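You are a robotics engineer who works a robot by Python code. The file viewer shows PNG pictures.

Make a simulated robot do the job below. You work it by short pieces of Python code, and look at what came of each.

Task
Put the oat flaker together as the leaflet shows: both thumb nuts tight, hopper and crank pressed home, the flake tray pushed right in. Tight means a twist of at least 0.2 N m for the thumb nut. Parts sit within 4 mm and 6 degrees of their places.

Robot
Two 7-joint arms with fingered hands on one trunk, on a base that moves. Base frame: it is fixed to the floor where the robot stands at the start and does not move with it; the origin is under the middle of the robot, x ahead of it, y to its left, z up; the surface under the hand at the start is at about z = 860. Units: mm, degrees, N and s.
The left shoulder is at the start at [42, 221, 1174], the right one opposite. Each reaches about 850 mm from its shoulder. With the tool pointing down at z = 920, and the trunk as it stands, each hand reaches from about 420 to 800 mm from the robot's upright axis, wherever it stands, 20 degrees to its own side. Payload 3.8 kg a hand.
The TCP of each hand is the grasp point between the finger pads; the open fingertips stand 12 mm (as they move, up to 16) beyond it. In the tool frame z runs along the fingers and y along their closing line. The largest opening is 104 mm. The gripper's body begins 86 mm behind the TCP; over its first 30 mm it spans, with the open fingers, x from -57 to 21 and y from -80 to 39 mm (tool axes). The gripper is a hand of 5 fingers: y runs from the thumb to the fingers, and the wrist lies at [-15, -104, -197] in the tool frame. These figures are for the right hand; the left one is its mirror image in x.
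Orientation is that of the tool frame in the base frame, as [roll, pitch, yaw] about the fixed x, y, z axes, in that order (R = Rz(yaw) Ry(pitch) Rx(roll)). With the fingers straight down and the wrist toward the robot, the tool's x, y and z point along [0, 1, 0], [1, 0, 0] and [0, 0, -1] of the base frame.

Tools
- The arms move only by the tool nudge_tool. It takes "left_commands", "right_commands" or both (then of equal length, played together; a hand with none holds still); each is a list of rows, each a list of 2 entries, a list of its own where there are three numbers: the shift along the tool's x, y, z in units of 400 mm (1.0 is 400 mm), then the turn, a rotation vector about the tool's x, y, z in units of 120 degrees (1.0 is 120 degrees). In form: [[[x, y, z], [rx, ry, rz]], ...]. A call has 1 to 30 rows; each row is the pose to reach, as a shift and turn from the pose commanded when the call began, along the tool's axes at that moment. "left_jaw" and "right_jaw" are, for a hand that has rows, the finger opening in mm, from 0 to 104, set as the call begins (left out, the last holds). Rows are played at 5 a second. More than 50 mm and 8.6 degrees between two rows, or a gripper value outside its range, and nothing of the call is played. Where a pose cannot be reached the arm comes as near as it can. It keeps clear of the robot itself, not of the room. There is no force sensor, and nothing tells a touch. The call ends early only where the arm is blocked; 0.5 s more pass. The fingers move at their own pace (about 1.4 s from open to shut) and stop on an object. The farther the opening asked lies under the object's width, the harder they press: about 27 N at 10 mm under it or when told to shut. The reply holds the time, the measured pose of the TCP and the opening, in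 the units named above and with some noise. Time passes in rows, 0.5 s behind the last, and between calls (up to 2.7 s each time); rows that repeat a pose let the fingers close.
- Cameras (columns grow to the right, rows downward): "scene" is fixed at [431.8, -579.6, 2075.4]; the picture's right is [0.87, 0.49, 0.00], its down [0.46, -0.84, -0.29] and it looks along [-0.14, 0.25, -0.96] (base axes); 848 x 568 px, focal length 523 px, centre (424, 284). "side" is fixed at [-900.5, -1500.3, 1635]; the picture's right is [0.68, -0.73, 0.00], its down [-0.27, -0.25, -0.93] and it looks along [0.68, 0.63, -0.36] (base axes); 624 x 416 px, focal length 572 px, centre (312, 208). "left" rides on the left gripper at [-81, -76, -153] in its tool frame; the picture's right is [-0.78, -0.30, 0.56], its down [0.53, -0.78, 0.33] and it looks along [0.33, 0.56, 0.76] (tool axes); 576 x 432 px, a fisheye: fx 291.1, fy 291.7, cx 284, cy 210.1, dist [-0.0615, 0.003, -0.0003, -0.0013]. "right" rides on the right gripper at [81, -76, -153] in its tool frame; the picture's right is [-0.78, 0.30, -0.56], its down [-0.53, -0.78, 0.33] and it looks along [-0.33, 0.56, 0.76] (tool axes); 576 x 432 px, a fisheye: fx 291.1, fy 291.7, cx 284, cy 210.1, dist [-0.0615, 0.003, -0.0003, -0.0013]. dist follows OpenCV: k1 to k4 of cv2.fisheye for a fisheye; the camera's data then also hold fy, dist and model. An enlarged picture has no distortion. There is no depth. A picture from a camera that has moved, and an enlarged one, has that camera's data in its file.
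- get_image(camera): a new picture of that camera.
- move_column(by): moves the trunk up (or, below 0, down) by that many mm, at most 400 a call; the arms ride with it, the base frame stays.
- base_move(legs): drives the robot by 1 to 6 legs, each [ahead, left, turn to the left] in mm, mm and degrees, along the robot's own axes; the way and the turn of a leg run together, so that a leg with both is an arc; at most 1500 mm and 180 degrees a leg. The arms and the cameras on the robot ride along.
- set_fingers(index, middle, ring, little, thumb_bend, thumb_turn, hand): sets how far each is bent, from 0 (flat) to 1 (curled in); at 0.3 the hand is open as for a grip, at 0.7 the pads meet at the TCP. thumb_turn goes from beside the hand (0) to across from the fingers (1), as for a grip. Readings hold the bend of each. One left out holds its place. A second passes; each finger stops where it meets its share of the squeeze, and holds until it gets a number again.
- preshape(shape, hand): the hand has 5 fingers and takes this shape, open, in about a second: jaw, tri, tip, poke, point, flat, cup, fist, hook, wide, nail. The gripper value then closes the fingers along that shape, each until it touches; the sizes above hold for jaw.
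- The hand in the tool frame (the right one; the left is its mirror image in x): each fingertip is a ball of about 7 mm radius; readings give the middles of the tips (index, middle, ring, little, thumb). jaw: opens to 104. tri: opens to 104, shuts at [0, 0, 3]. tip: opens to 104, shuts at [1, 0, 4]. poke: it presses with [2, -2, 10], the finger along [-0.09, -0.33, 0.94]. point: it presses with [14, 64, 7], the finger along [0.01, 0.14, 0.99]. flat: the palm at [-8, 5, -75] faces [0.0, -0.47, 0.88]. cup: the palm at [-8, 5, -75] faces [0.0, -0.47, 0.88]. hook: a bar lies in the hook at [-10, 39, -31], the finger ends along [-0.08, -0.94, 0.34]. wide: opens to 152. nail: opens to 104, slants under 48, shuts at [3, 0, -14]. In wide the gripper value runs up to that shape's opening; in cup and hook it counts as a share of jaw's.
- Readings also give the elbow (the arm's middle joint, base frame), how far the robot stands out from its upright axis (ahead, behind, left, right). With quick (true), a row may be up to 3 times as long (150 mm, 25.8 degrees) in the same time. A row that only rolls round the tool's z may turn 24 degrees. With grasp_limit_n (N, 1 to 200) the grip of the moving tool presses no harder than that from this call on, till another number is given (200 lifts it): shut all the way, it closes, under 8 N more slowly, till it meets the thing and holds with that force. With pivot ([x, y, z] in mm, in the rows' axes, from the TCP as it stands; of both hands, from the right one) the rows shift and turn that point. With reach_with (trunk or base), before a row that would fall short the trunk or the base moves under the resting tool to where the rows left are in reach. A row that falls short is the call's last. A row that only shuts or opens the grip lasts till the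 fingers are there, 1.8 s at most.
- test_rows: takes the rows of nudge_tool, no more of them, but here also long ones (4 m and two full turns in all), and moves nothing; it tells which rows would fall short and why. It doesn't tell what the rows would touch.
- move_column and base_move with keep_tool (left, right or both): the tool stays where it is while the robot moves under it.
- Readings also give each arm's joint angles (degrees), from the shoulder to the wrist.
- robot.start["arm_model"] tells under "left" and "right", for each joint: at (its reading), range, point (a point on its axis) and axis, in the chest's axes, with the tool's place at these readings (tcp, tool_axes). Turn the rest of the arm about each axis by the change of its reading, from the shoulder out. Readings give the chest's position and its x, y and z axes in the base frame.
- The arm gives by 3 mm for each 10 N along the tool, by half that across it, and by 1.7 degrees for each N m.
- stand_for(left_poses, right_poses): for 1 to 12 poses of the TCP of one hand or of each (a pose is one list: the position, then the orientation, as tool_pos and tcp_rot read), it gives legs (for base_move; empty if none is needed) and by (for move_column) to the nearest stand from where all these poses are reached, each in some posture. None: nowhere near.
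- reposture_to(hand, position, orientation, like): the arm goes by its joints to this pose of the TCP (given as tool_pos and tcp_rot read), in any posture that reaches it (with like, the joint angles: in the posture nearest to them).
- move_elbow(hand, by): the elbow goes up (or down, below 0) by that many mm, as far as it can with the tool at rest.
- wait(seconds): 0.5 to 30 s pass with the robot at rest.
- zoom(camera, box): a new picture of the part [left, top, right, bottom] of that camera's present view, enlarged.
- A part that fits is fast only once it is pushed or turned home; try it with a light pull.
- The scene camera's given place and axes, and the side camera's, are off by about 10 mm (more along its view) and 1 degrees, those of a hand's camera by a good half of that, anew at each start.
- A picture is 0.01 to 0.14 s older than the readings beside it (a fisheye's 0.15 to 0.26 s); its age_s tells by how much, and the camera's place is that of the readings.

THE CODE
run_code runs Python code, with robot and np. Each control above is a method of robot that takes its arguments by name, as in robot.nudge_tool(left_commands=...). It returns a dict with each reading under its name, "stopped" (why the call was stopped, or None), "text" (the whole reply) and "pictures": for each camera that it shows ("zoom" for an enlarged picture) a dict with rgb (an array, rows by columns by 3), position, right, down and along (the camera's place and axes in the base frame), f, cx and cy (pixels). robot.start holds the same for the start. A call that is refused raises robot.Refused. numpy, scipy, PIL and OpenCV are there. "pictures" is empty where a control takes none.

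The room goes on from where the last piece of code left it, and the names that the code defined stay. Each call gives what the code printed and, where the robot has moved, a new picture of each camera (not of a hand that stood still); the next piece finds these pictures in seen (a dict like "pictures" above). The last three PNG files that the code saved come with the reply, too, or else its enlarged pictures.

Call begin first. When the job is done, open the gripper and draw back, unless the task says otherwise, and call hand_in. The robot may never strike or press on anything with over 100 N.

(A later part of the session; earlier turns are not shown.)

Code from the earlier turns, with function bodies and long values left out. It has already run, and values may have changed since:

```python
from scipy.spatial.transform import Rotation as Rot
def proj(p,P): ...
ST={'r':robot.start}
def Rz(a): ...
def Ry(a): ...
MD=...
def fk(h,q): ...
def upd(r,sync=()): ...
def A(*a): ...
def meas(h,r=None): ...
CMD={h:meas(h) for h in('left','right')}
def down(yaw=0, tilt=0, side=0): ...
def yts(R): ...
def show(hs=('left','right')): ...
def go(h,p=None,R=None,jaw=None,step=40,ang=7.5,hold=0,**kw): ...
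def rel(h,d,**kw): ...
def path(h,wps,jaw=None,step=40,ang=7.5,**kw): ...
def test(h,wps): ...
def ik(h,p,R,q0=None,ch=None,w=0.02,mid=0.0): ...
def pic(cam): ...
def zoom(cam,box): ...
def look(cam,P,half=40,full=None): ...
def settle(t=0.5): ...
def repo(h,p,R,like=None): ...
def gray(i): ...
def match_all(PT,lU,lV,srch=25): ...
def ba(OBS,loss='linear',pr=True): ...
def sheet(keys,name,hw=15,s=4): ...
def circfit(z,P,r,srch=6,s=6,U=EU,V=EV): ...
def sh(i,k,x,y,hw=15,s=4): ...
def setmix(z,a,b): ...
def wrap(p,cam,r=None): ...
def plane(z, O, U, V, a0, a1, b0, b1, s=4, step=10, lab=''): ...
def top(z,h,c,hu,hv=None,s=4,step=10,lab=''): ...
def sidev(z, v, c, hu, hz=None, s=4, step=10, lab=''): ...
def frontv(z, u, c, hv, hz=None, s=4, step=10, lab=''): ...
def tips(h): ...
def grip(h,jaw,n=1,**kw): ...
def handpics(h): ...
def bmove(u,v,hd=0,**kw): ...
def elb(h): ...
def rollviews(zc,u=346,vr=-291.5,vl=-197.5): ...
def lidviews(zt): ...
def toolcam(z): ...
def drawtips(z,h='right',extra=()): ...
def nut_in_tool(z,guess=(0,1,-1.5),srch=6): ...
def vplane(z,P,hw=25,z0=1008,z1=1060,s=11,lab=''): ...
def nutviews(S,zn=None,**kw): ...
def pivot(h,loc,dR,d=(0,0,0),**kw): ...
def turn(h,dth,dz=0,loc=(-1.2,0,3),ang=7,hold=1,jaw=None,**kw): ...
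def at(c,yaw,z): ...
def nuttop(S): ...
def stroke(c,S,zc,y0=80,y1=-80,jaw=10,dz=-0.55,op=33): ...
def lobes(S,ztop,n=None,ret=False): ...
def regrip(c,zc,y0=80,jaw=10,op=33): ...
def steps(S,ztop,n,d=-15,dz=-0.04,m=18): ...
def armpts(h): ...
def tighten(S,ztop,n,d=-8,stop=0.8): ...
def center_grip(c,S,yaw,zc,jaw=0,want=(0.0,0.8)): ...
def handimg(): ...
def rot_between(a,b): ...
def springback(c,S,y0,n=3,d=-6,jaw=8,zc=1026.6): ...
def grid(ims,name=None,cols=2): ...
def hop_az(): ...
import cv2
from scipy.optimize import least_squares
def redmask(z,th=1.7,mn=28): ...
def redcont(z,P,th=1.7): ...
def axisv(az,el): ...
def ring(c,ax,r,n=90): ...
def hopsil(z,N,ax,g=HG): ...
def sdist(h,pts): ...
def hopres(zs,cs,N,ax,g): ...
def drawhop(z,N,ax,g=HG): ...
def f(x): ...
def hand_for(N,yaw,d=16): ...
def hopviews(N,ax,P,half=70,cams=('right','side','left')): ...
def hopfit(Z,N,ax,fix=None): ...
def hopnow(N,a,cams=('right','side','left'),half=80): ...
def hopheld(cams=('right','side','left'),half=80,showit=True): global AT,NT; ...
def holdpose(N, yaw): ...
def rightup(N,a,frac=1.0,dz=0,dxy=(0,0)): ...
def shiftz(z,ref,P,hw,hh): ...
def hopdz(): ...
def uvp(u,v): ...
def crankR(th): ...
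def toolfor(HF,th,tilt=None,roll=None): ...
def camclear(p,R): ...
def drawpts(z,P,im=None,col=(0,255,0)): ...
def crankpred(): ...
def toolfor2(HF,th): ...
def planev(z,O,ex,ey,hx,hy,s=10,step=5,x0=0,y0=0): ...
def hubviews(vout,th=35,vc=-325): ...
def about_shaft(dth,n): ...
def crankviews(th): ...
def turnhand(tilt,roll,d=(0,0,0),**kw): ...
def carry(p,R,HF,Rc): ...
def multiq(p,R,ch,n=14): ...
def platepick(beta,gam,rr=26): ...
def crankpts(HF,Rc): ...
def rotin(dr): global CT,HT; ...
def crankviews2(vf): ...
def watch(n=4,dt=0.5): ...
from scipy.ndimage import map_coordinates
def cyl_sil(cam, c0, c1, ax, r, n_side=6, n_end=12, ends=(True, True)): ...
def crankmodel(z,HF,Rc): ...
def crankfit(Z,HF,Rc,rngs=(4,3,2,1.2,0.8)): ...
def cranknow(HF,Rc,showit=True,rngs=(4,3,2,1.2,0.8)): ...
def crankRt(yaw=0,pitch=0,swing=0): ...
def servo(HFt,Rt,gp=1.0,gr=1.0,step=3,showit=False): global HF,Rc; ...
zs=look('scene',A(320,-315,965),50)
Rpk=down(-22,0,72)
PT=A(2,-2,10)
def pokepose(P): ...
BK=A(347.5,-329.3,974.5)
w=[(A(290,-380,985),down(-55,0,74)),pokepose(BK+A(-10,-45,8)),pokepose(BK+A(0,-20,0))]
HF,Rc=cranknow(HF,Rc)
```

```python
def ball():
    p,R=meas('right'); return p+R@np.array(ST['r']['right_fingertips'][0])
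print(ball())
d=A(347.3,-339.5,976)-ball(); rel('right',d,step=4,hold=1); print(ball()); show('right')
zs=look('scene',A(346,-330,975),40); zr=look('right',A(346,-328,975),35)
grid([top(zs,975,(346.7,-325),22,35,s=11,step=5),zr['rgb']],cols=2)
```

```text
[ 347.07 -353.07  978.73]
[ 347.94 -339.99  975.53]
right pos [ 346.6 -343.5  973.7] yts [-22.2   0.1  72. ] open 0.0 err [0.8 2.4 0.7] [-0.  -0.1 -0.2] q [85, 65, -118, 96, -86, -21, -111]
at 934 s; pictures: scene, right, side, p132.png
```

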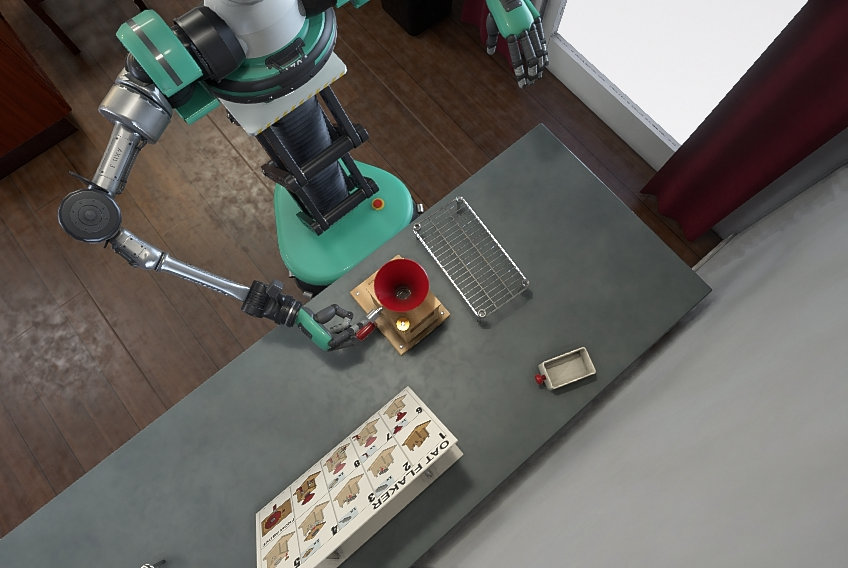

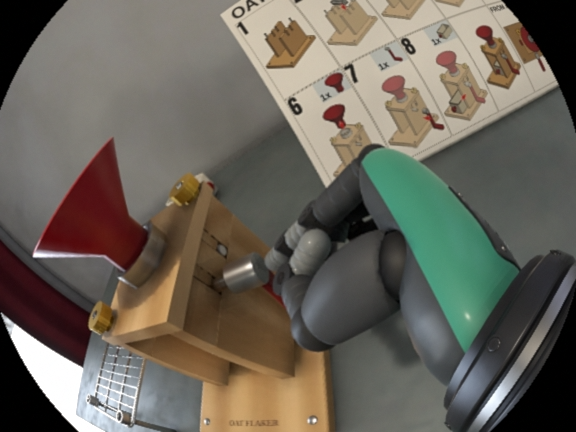

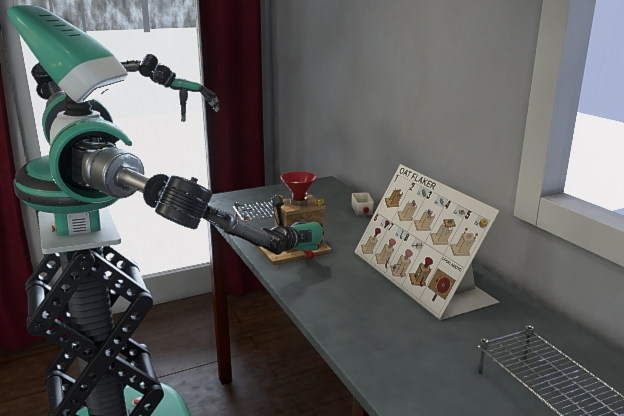

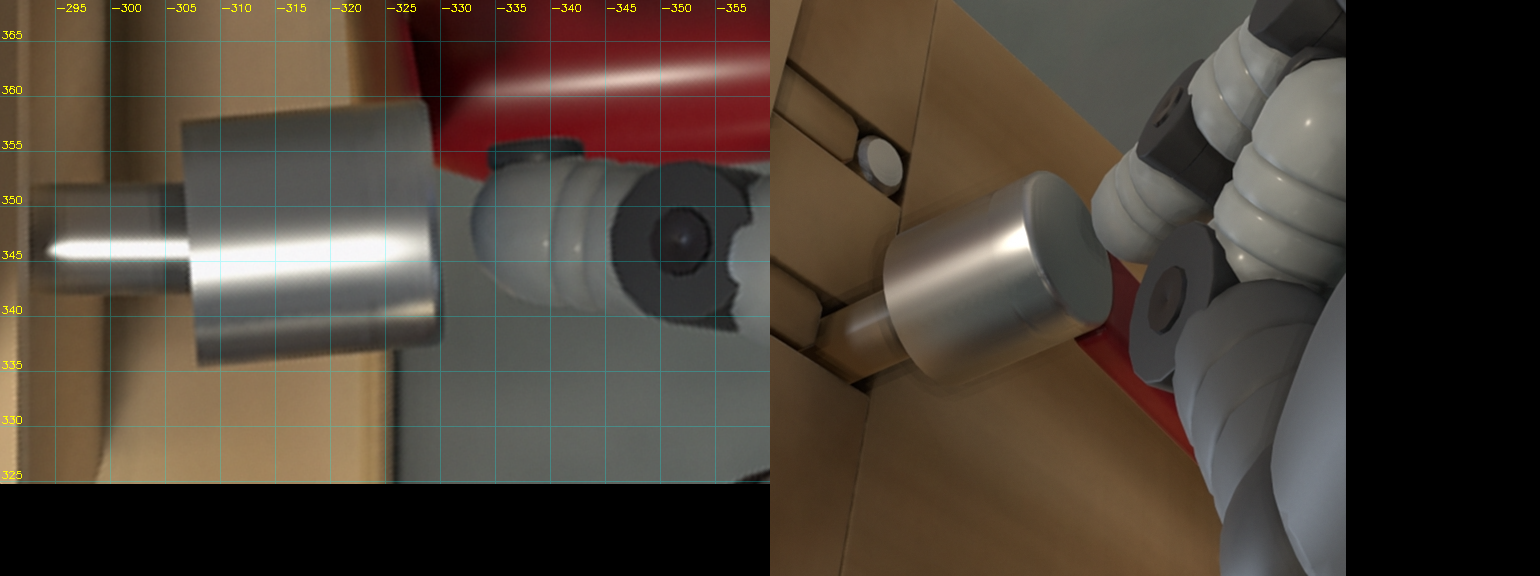

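```python
def hubtop():
    global HF,Rc
    z=look('scene',A(346.7,-335,940),62); HF,Rc=crankfit([z],HF,Rc,rngs=(3,2,1.2,0.8)); return z
rel('right',(-0.5,3,0),step=2)
for k in range(5):
    rel('right',(0,2,0),step=1,hold=1); e=meas('right')[0]-CMD['right'][0]; print('ball',ball().round(1),'err',e.round(1),ST['r']['right_fingertips'][0]); z=hubtop()
zs=look('scene',A(346,-330,975),40); zr=look('right',A(346,-328,975),35)
grid([top(zs,975,(346.7,-325),22,35,s=11,step=5),zr['rgb']],cols=2)
```

```text
ball [ 347.1 -335.7  974.3] err [ 0.4  1.6 -0.5] [2.9, -0.1, 3.0]
HF [ 345.4 -306.8  969.5] yaw 3.2 pitch 5.2 swing -2.8 inl 0.94
ball [ 347.7 -334.5  974.7] err [0.8 1.  0.8] [2.0, 0.3, 3.2]
HF [ 346.4 -304.7  973.7] yaw 1.1 pitch 4.5 swing 0.0 inl 0.94
ball [ 350.3 -332.6  973.7] err [ 0.9  1.6 -0.1] [2.0, 2.8, 3.6]
HF [ 344.4 -303.2  966.3] yaw 1.8 pitch 3.0 swing 0.2 inl 0.89
ball [ 344.7 -331.5  975.3] err [-0.1  1.1  0.1] [2.7, -1.3, 1.1]
HF [ 346.3 -301.6  973.7] yaw 0.9 pitch 2.8 swing 0.1 inl 0.94
ball [ 344.8 -331.5  975.8] err [ 0.  -0.8  0.6] [2.7, -1.3, 1.1]
HF [ 347.4 -301.7  976.6] yaw -0.4 pitch 3.0 swing 0.1 inl 0.92
at 939 s; pictures: scene, right, side, p133.png
```

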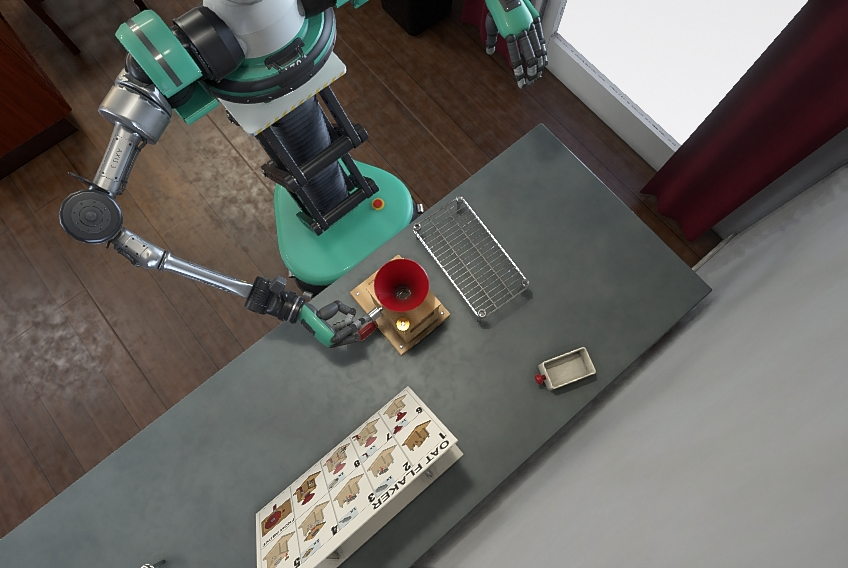

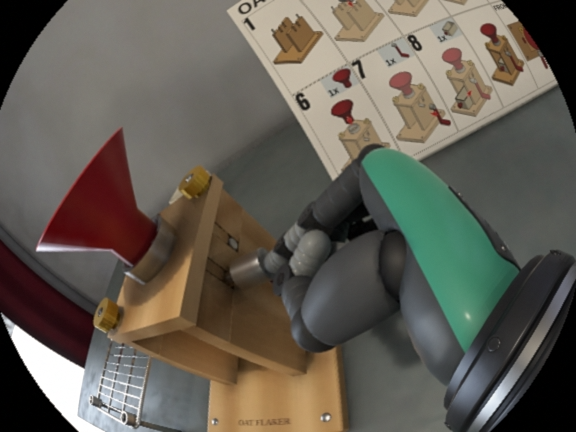

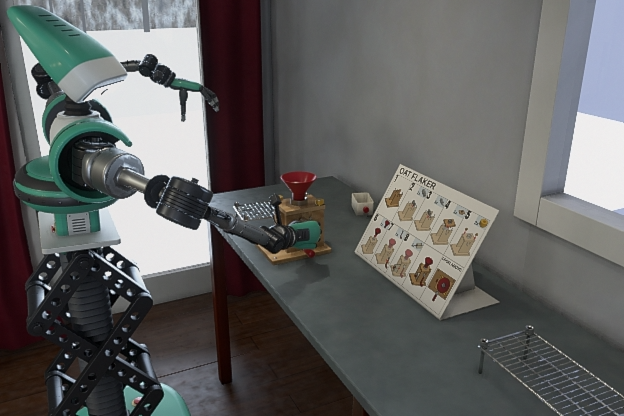

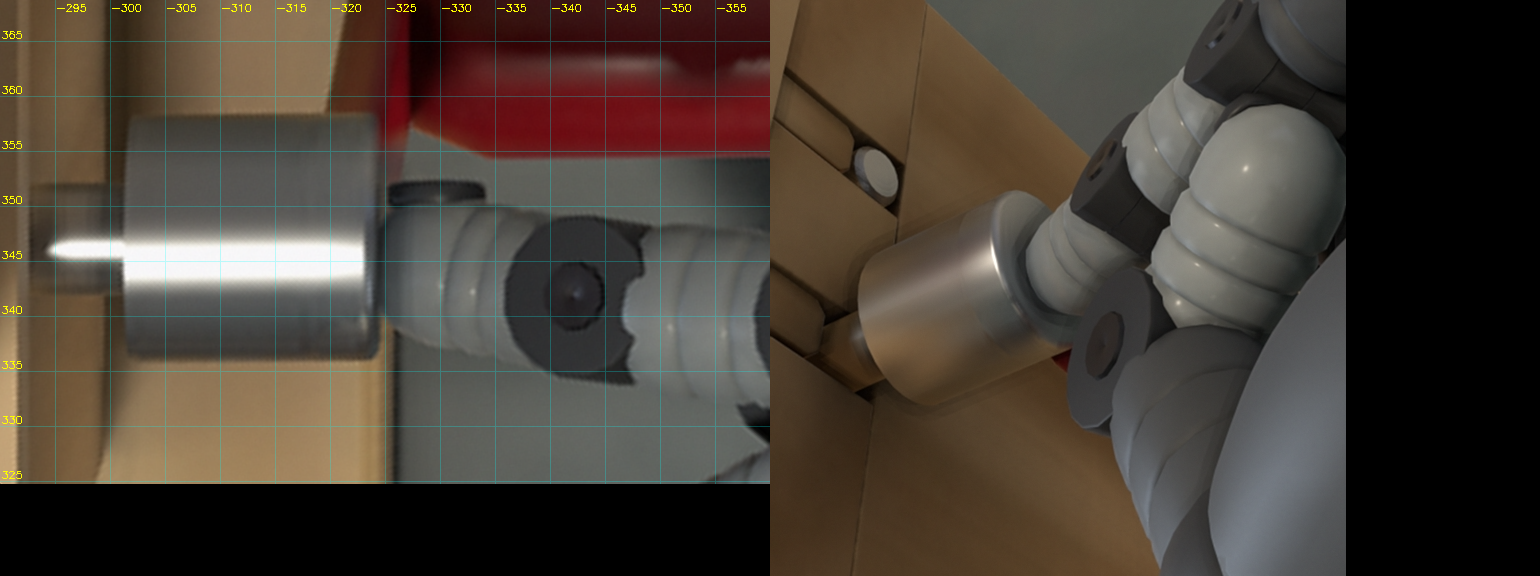

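```python
BOXC=None
fs=pic('scene'); uv=proj(fs,A(346.7,-325,960)); BOXC=[round(uv[0]-27),round(uv[1]-18),round(uv[0]+27),round(uv[1]+18)]
cref=zoom('scene',BOXC)
for k in range(3):
    rel('right',(0.6,2,0),step=1,hold=1); e=meas('right')[0]-CMD['right'][0]; z=zoom('scene',BOXC)
    print('ball',ball().round(1),'err',e.round(1),ST['r']['right_fingertips'][0],'hub shift',shiftz(z,cref,A(346.7,-308,975),55,55),'handle',shiftz(z,cref,A(352,-360,900),45,45))
    if ball()[0]<340: break
zs=look('scene',A(346,-330,975),40); zr=look('right',A(346,-328,975),35)
grid([top(zs,975,(346.7,-325),22,35,s=11,step=5),zr['rgb']],cols=2)
```

```text
ball [ 349.  -331.8  974.4] err [-0.2 -3.   0.3] [2.0, 2.2, 2.7] hub shift [0.04 0.14] handle [3.21 0.  ]
ball [ 349.6 -331.9  974.6] err [ 0.3 -5.6  0.5] [2.1, 1.6, 2.9] hub shift [0.05 0.13] handle [3.21 0.  ]
ball [ 349.8 -331.9  974.5] err [-0.1 -7.6  0.4] [2.1, 1.6, 2.9] hub shift [0.13 0.12] handle [3.21 0.  ]
at 942 s; pictures: scene, side, p134.png
```

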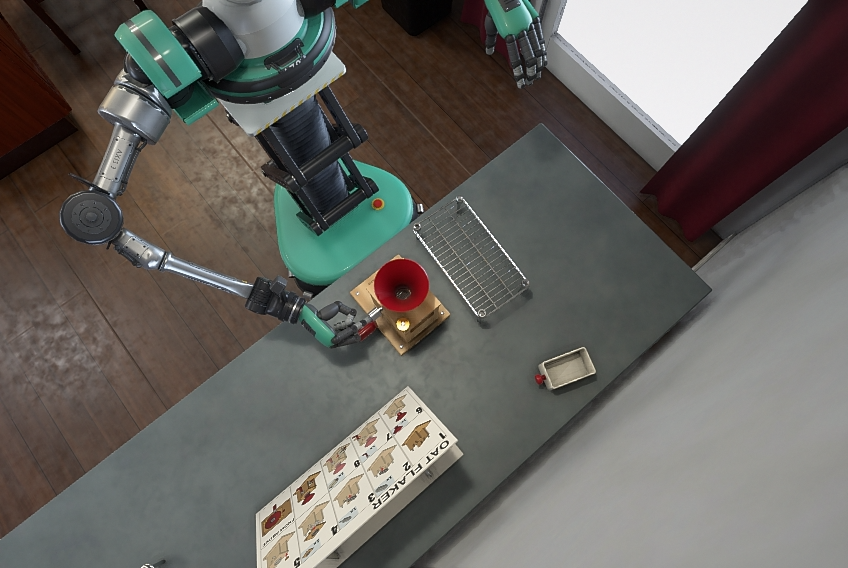

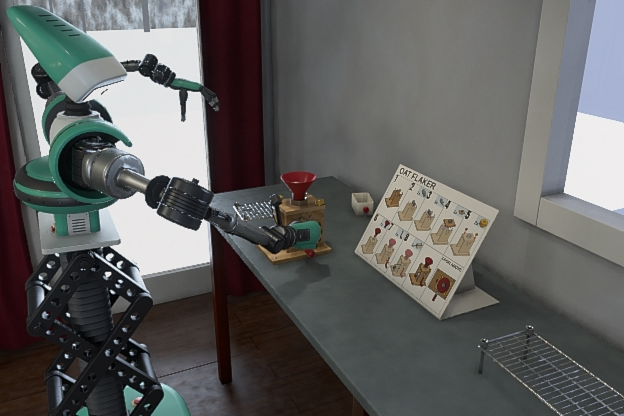

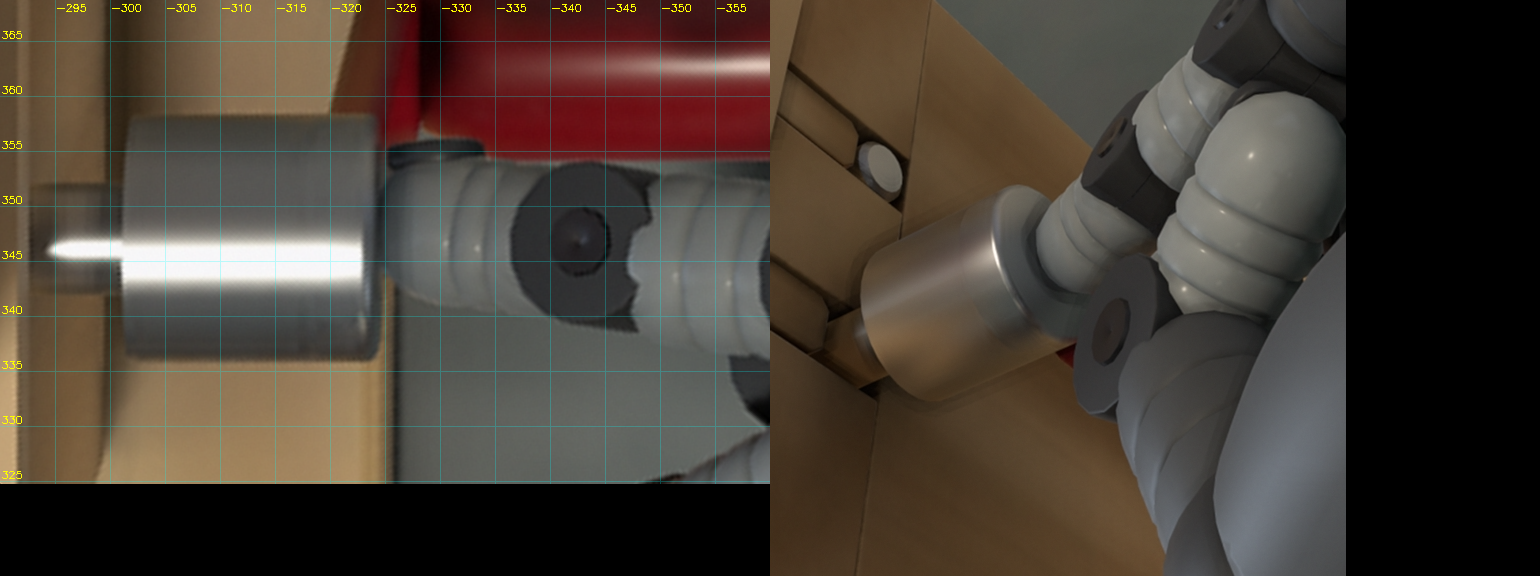

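```python
rel('right',(0,-14,0),step=3); rel('right',(-10,-30,0),step=10)
go('right',A(280,-420,1040),down(-30,0,65),step=20); show('right'); settle(1.0)
HF,Rc=cranknow(A(346.7,-301.7,975),crankRt(0,1,0),showit=False)
settle(1.0); HF,Rc=cranknow(HF,Rc)
print('hopper',hopdz()[0])
```

```text
right pos [ 280.2 -417.3 1041.8] yts [-29.9   0.   64.9] open 0.0 err [0.2 2.7 1.8] [-0.1  0.   0.1] q [-22, 73, 10, 118, -124, 14, -91]
HF [ 347.  -301.9  975. ] yaw 0.2 pitch -1.2 swing 0.1 inl 0.85
HF [ 347.1 -302.   975.6] yaw 0.2 pitch -0.4 swing 0.0 inl 0.89
hopper [0.   0.08]
at 950 s; pictures: scene, right, side, p135.png
```

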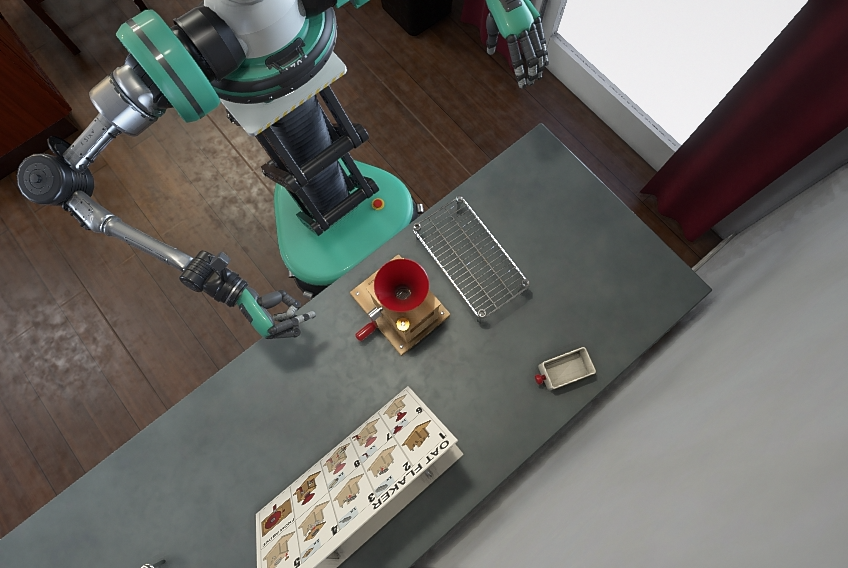

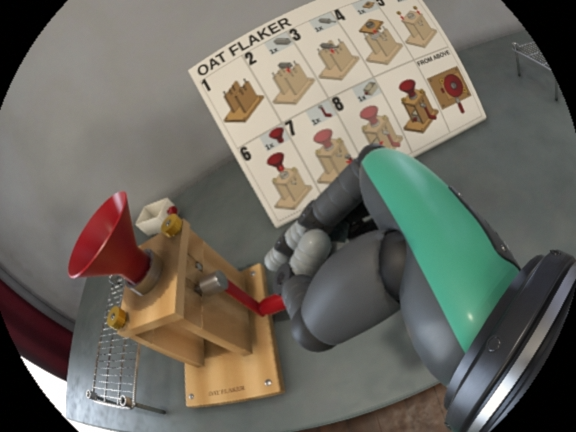

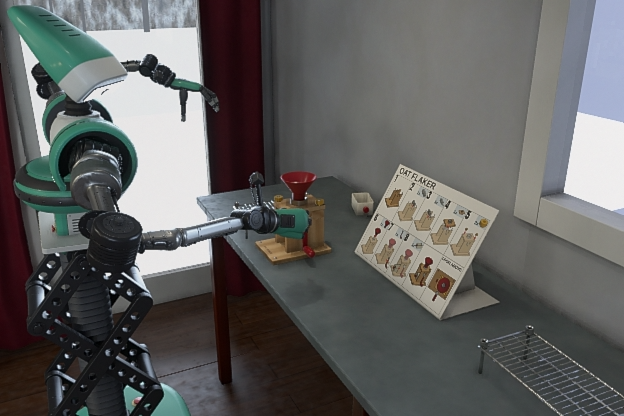

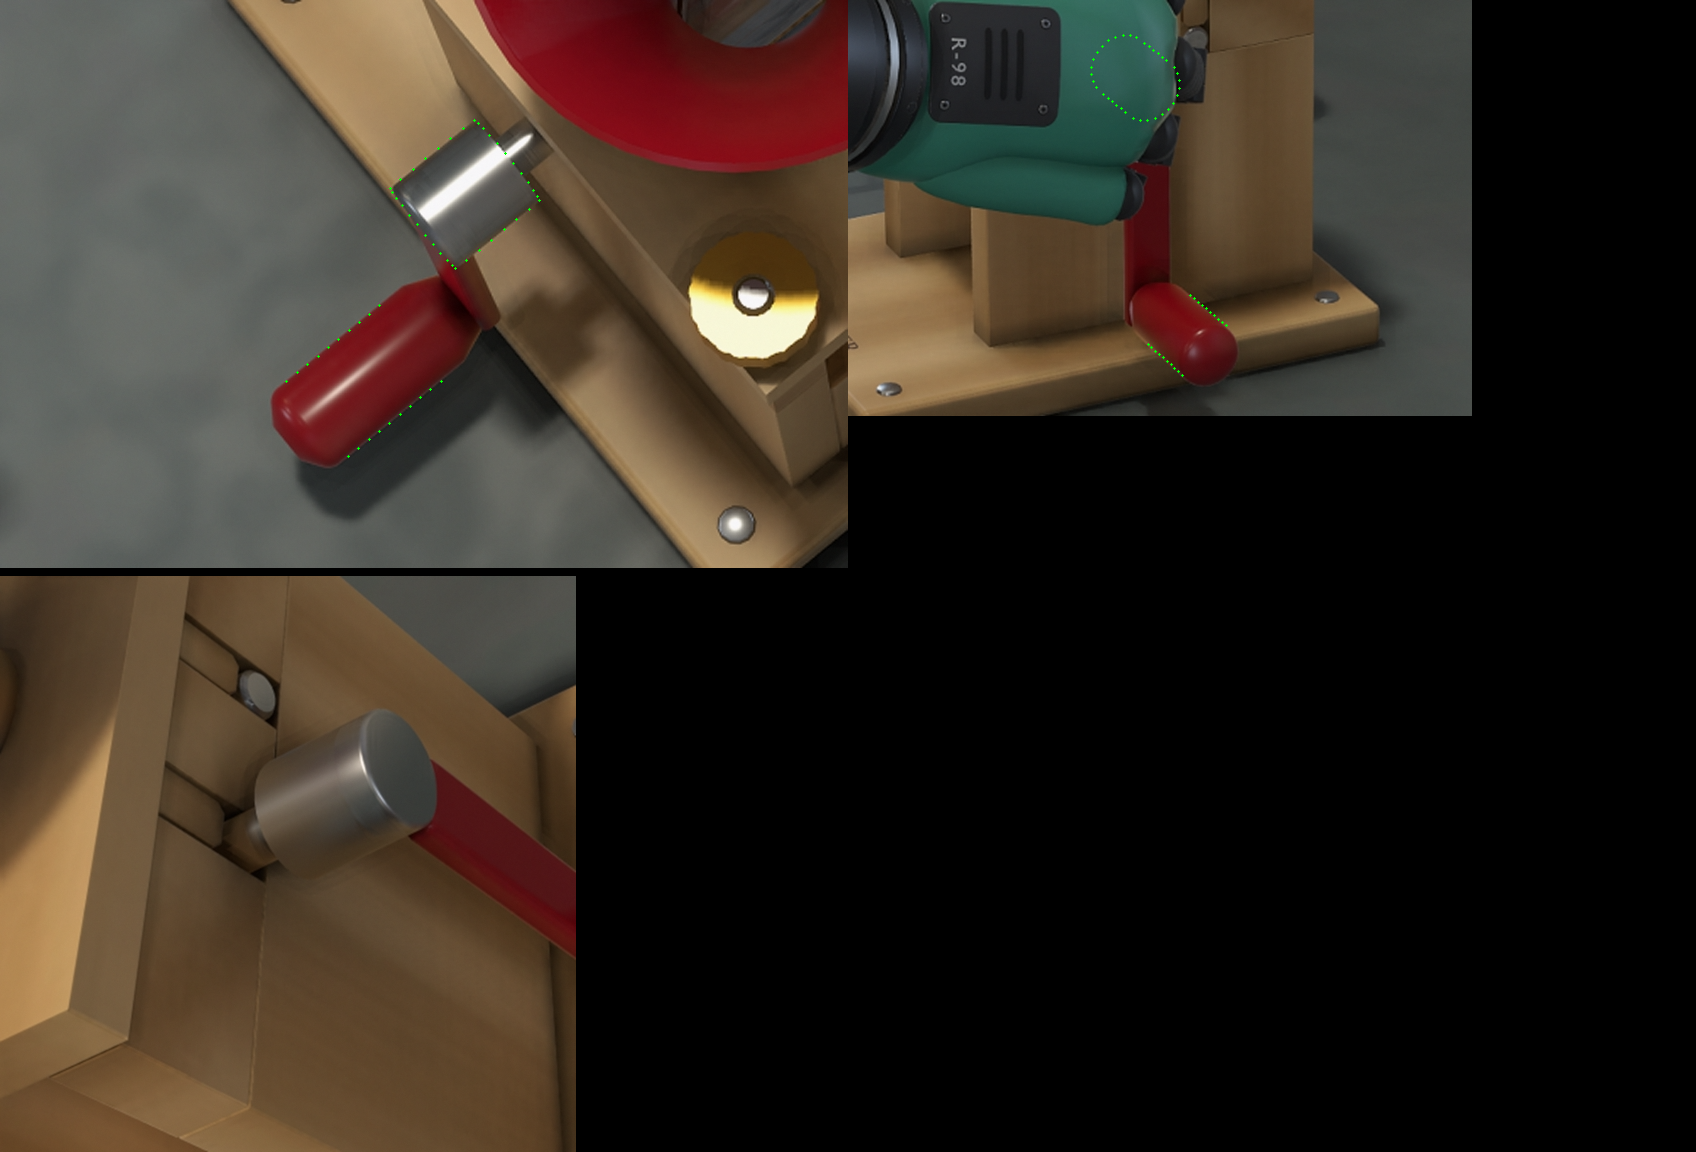

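```python
P=A(695,-55,885)
zs=look('scene',P,90); zd=look('side',P,80); zl=look('left',P,90)
grid([zs['rgb'],zd['rgb'],zl['rgb']],cols=2)
grid([top(zs,910,(695,-55),60,85,s=6)],cols=1)
```

```text
at 950 s; pictures: p136.png, p137.png
```

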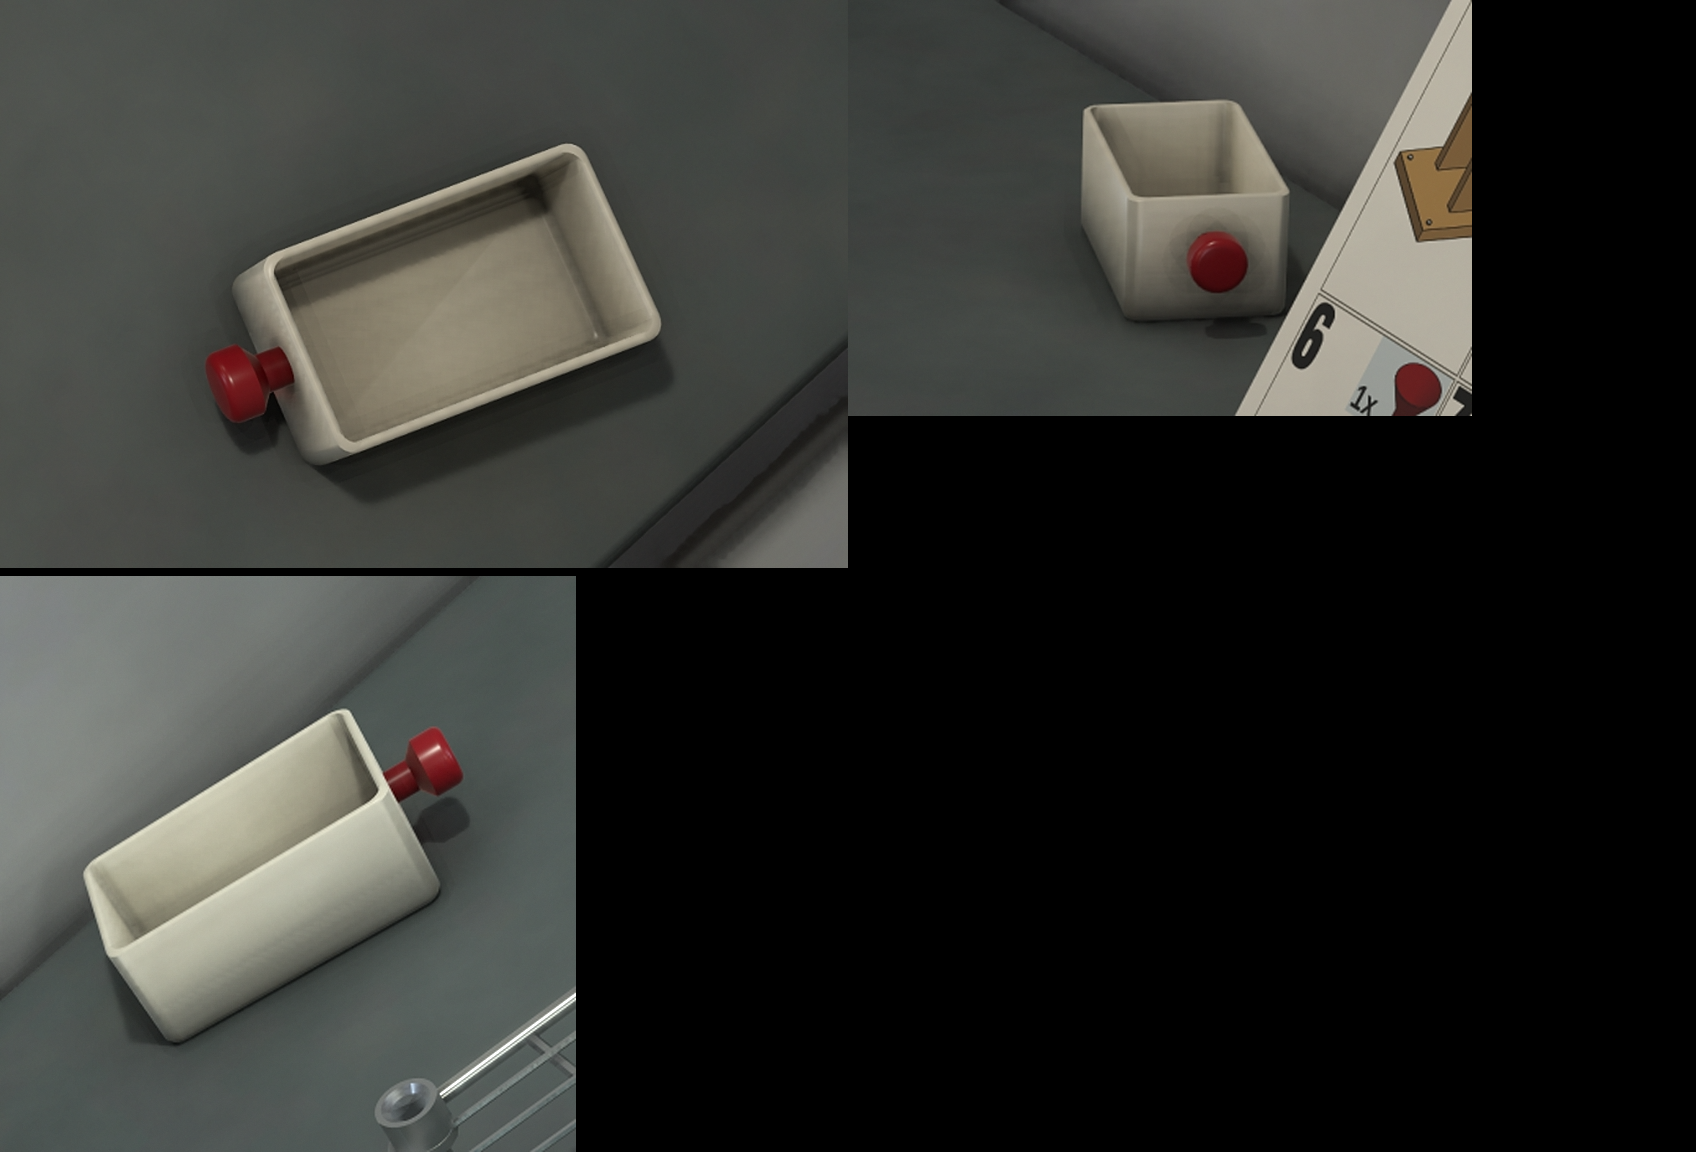

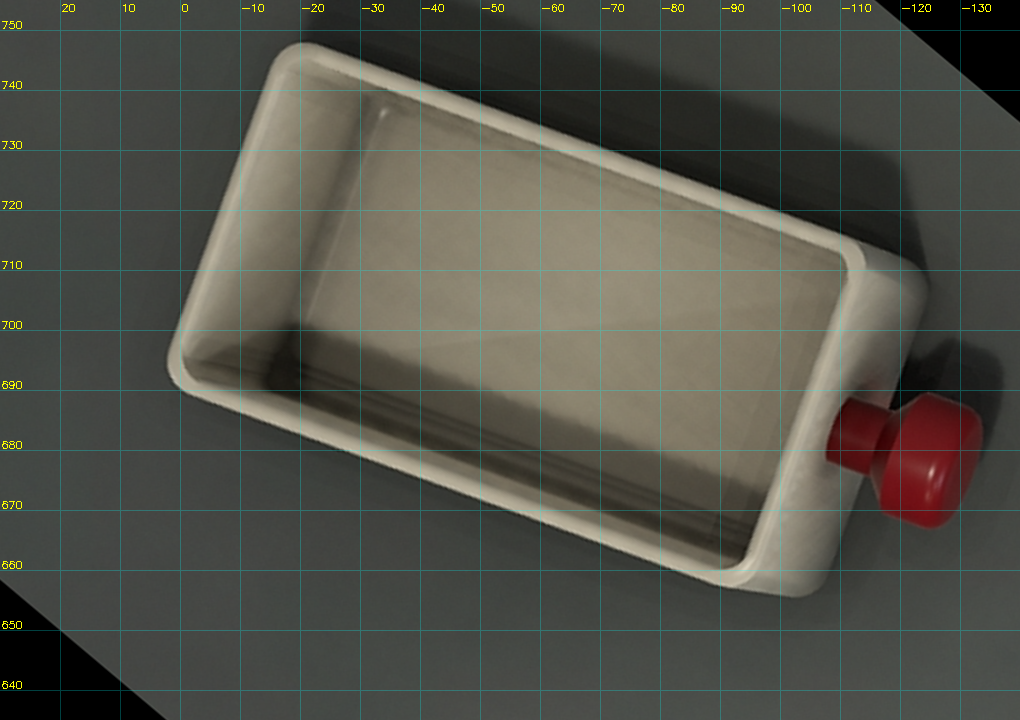

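```python
go('right',A(150,-500,1100),down(-10,10,40),step=30); show('right')
print(test('right',[(A(130,-480,1150),down(10,15))]))
def traymodel(z,O,Rt,dim):
    # O: centre of the front face's bottom edge; Rt columns: back, left, up
    L,W,H=dim; cam=Rt.T@(np.array(z['position'])-O); seg=[]; m=7
    top_=[((m,W/2,H),(L-m,W/2,H)),((m,-W/2,H),(L-m,-W/2,H)),((0,-W/2+m,H),(0,W/2-m,H)),((L,-W/2+m,H),(L,W/2-m,H))]
    vis=[cam[1]>W/2,cam[1]<-W/2,cam[0]<0,cam[0]>L]
    for (a,b),v in zip(top_,vis):
        if v: seg.append(((a[0],a[1],0.8),(b[0],b[1],0.8)))
        else: seg.append((a,b))
    cs=[(A(x,y,0)) for x in (4,L-4) for y in (-W/2+4,W/2-4)]
    d=cam[:2]-A(L/2,0,0)[:2]; d/=np.linalg.norm(d); e=A(-d[1],d[0],0)
    if z['cam']!='scene':
        for sg in (1,-1):
            c=max(cs,key=lambda c:sg*(c@e))+sg*4*e; seg.append((c+A(0,0,6),c+A(0,0,H-5)))
    P=[];T=[]
    for a,b in seg:
        a=np.array(a,float);b=np.array(b,float)
        for t in np.linspace(0,1,9): P.append(O+Rt@(a+(b-a)*t)); T.append(Rt@(b-a)/np.linalg.norm(b-a))
    P=np.array(P);T=np.array(T); uv=proj(z,P); t=proj(z,P+T*0.1)-uv; t/=np.linalg.norm(t,axis=1)[:,None]
    return uv,np.stack([-t[:,1],t[:,0]],1)
def edgeobs(z,im,uv,n,rg,P):
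    mm=np.linalg.norm(P-z['position'])/z['f']; s=np.linspace(-rg,rg,41)/mm
    S=uv[:,None,:]+n[:,None,:]*s[None,:,None]
    V=np.stack([map_coordinates(im[...,k],[S[...,1],S[...,0]],order=1,mode='nearest') for k in range(3)],-1)
    G=np.linalg.norm(np.gradient(V,s,axis=1),axis=2); G2=G*np.exp(-0.5*(np.linspace(-1,1,41)/0.9)**2)
    k=G2.argmax(1); w=np.clip(G[np.arange(len(k)),k]/0.15,0,1)*((k>0)&(k<40))
    return uv+n*s[k][:,None],n,w,mm
def trayfit(Z,O,Rt,dim,mode='pose',rngs=(4,3,2,1.2,0.8)):
    ims=[cv2.GaussianBlur(np.sqrt(z['rgb'].astype(np.float32)+4),(0,0),1.2) for z in Z]; dim=np.array(dim,float)
    for rg in rngs:
        obs=[edgeobs(z,im,*traymodel(z,O,Rt,dim),rg,O) for z,im in zip(Z,ims)]
        def mk(x):
            if mode=='dim': return O+A(x[0],x[1],0),Rz(x[2])@Rt,dim+x[3:]
            if mode=='flat': return O+A(x[0],x[1],0),Rz(x[2])@Rt,dim
            c=O+Rt@A(50,0,25); M=Rot.from_rotvec(np.radians(x[3:])).as_matrix(); return c+x[:3]+M@(O-c),M@Rt,dim
        def f(y):
            a=mk(y-50); r=[]
            for z,o in zip(Z,obs):
                uv=traymodel(z,*a)[0]
                r.append(((uv-o[0])*o[1]).sum(1)*o[2]*o[3] if len(uv)==len(o[0]) else np.zeros(len(o[0])))
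            return np.concatenate(r+[0.03*(y-50)])
        s_=least_squares(f,np.full(6,50.),loss='cauchy',f_scale=rg/4,diff_step=1e-4); O,Rt,dim=mk(s_.x-50)
    print('O',O.round(1),'yaw',round(np.degrees(np.arctan2(Rt[1,0],Rt[0,0])),1),'pitch',round(np.degrees(np.arcsin(Rt[2,0])),1),'roll',round(np.degrees(np.arcsin(Rt[2,1])),1),'rear',(O+Rt[:,0]*dim[0]).round(1),dim.round(1),'inl',round((np.abs(s_.fun)<0.4).mean(),2))
    return O,Rt,dim
def drawtray(z,O,Rt,dim):
    im=z['rgb'].copy()
    for p in traymodel(z,O,Rt,dim)[0]: cv2.circle(im,(int(round(p[0])),int(round(p[1]))),2,(0,255,0),-1)
    return im
Z=[look('scene',P,90),look('side',P,80)]
TO,TRt,TD=trayfit(Z,A(685,-105,860),Rz(70.5),(104,61,50),'dim')
grid([drawtray(z,TO,TRt,TD) for z in Z],cols=2)
```

```text
right pos [ 150.2 -498.6 1099.6] yts [-10.   10.2  40.1] open 0.0 err [ 0.2  1.4 -0.4] [ 0.  -0.2 -0. ] q [-45, 52, 60, 127, -81, 54, -162]
every row is in reach
right fingertips at the last pose, as now bent (base frame): [[-48.0, -491.0, 1147.0], [-66.0, -499.0, 1195.0], [-74.0, -514.0, 1202.0], [-80.0, -526.0, 1207.0], [-61.0, -485.0, 1189.0]]
O [ 685.8 -105.   860. ] yaw 70.3 pitch 0.0 roll 0.0 rear [721.   -6.6 860. ] [104.5  61.   49.3] inl 0.93
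at 952 s; pictures: scene, right, side, p138.png
```

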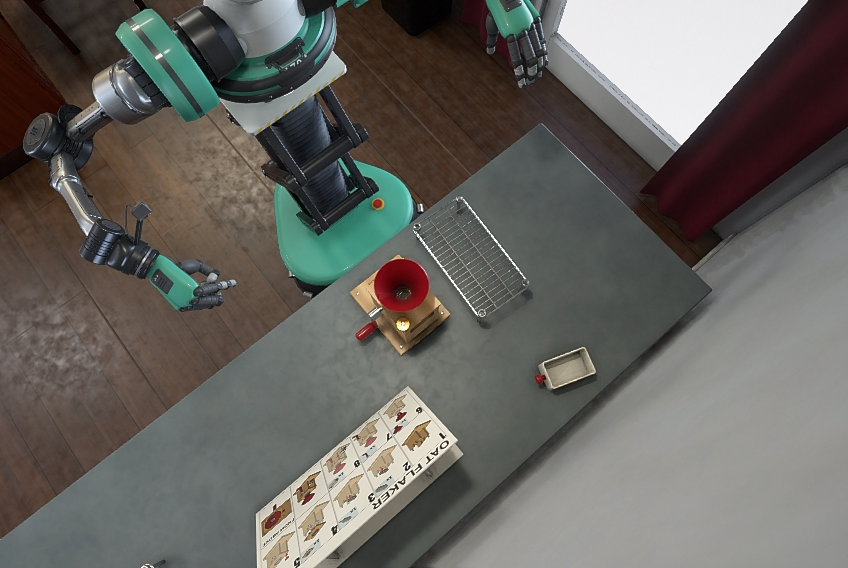

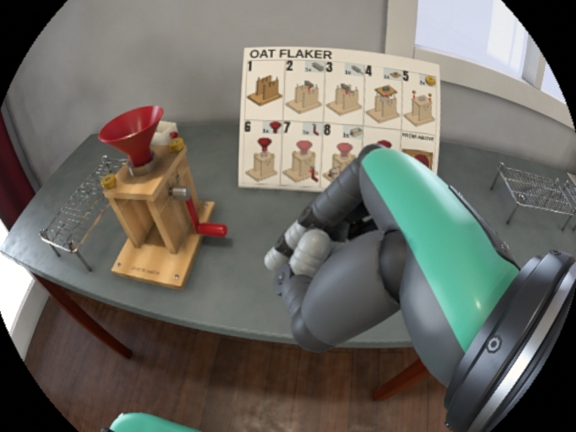

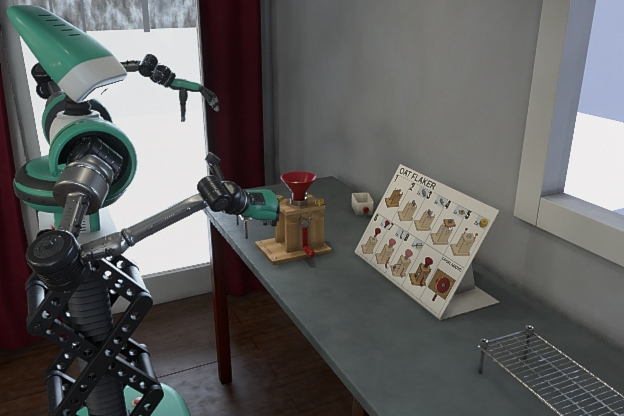

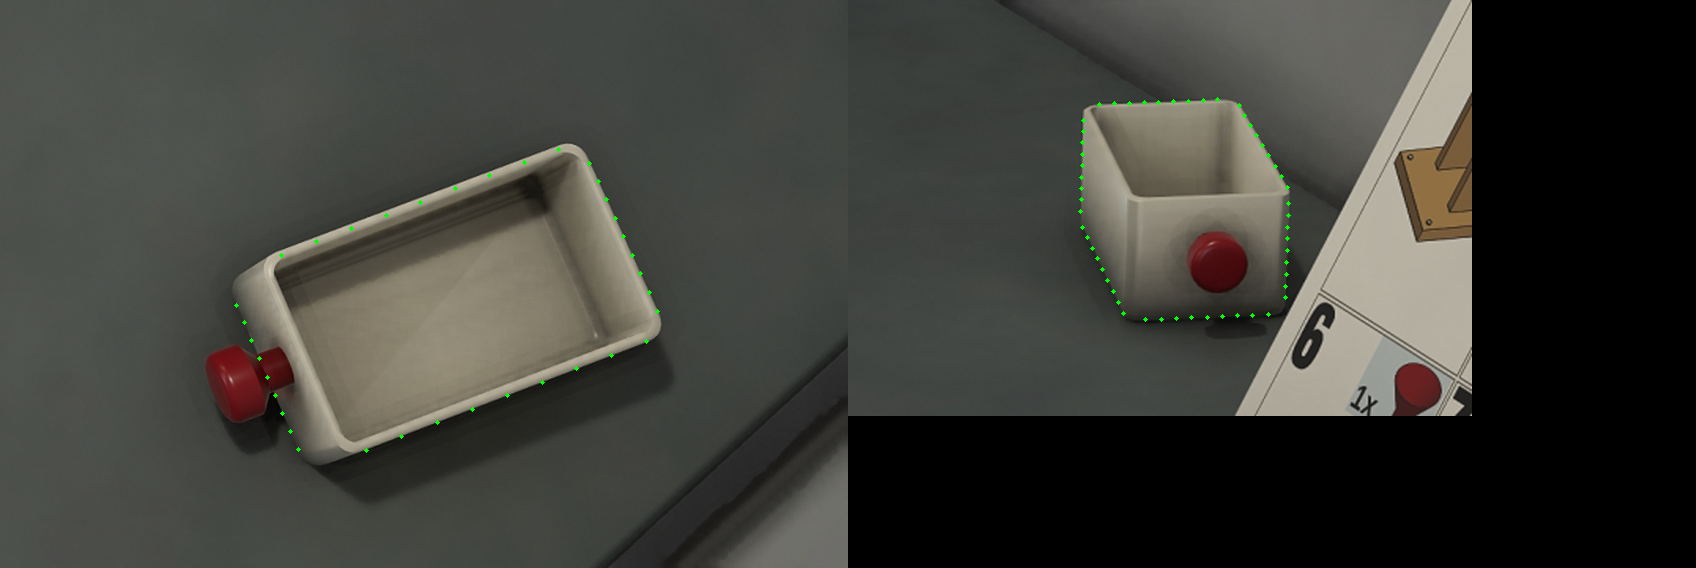

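```python
q,e=ik('right',A(150,-500,1150),down(10,15),np.array([110,90,-105,125,72,-45,35.]),w=0.002,mid=1); print(q.round(),e)
repo('right',A(150,-500,1150),down(10,15),like=q)
print(MD['left']['rng'].tolist(), ST['r']['left_joint angles'])
TD=A(104.5,61.5,49.5)
GX,GZ,LEAN=30,33,25
def traygrip(O,Rt):
    R=Rt@down(-90,0,LEAN); g=O+Rt@A(GX,0,GZ); return g-R[:,2]*3.5,R
pk,Rk=traygrip(TO,TRt); pi_,Ri=traygrip(A(228,-244.5,876),np.eye(3)); pj,_=traygrip(A(180,-244.5,885),np.eye(3))
print(pk.round(1),yts(Rk),Rk.round(2),pi_.round(1))
def lq(p,R,base,cz=1240,q0=[80,45,-70,80,90,-60,30]):
    ch=(A(base[0],base[1],cz)+Rz(base[2])@A(-12,0,0),Rz(base[2])@Ry(3.5))
    q,e=ik('left',p,R,np.array(q0,float),ch,w=0.002,mid=1)
    return q.round().astype(int).tolist(),round(float(e),1),(ch[0]+fk('left',q)[2]@ch[1].T).round()[[3,5]].tolist()
for base in [(-45,-250,0),(-45,-150,-15),(-60,-100,-20),(-45,-50,0)]: print('pick',base,lq(pk,Rk,base))
for base in [(-230,-330,0),(-260,-330,0),(-230,-250,0),(-230,-130,0)]: print('ins',base,lq(pi_,Ri,base,q0=[80,45,-70,100,90,-60,-60]),lq(pj,Ri,base,q0=[80,45,-70,100,90,-60,-60])[:2])
```

```text
[ 98. 116. -80. 136.  89. -51.  13.] 0.008541825182095992
right pos [ 150.5 -499.8 1148.4] yts [ 9.8 15.  -0.1] open 0.0 err [ 0.5  0.2 -1.6] [-0.1 -0.  -0.2] q [95, 117, -78, 136, 89, -49, 14]
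[[-66.0, 170.0], [-23.0, 147.0], [-147.0, 147.0], [2.0, 144.0], [-164.0, 164.0], [-115.0, 115.0], [-172.0, 172.0]] [41.0, 113.1, -17.1, 132.4, 94.2, -47.0, 31.6]
[695.4 -78.2 896.2] [-19.69  -0.    25.  ] [[ 0.31  0.94  0.14]
 [ 0.85 -0.34  0.4 ]
 [ 0.42  0.   -0.91]] [ 256.5 -244.5  912.2]
pick (-45, -250, 0) ([75, 7, -77, 27, 42, -44, 8], 0.0, [[264.0, -23.0, 1153.0], [574.0, -109.0, 1081.0]])
pick (-45, -150, -15) ([71, 25, -74, 53, 31, -58, 28], 0.0, [[313.0, 85.0, 1137.0], [574.0, -109.0, 1081.0]])
pick (-60, -100, -20) ([72, 23, -75, 47, 31, -58, 30], 0.0, [[319.0, 91.0, 1141.0], [574.0, -109.0, 1081.0]])
pick (-45, -50, 0) ([77, -18, -90, 11, 42, -38, 24], 35.8, [[241.0, 54.0, 1161.0], [530.0, -78.0, 1076.0]])
ins (-230, -330, 0) ([53, 51, -65, 108, 73, -47, -50], 0.0, [[-38.0, 100.0, 1113.0], [187.0, -140.0, 1097.0]]) ([51, 57, -66, 119, 68, -46, -42], 0.0)
ins (-260, -330, 0) ([55, 47, -65, 100, 76, -48, -55], 0.0, [[-53.0, 85.0, 1110.0], [187.0, -140.0, 1097.0]]) ([53, 53, -66, 112, 71, -47, -47], 0.0)
ins (-230, -250, 0) ([57, 39, -70, 104, 62, -48, -39], 0.0, [[1.0, 132.0, 1099.0], [187.0, -140.0, 1097.0]]) ([53, 43, -69, 115, 56, -51, -31], 0.0)
ins (-230, -130, 0) ([60, 18, -74, 92, 52, -51, -28], 0.0, [[41.0, 155.0, 1086.0], [187.0, -140.0, 1097.0]]) ([57, 21, -75, 103, 45, -56, -20], 0.0)
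at 958 s; pictures: scene, right, side
```

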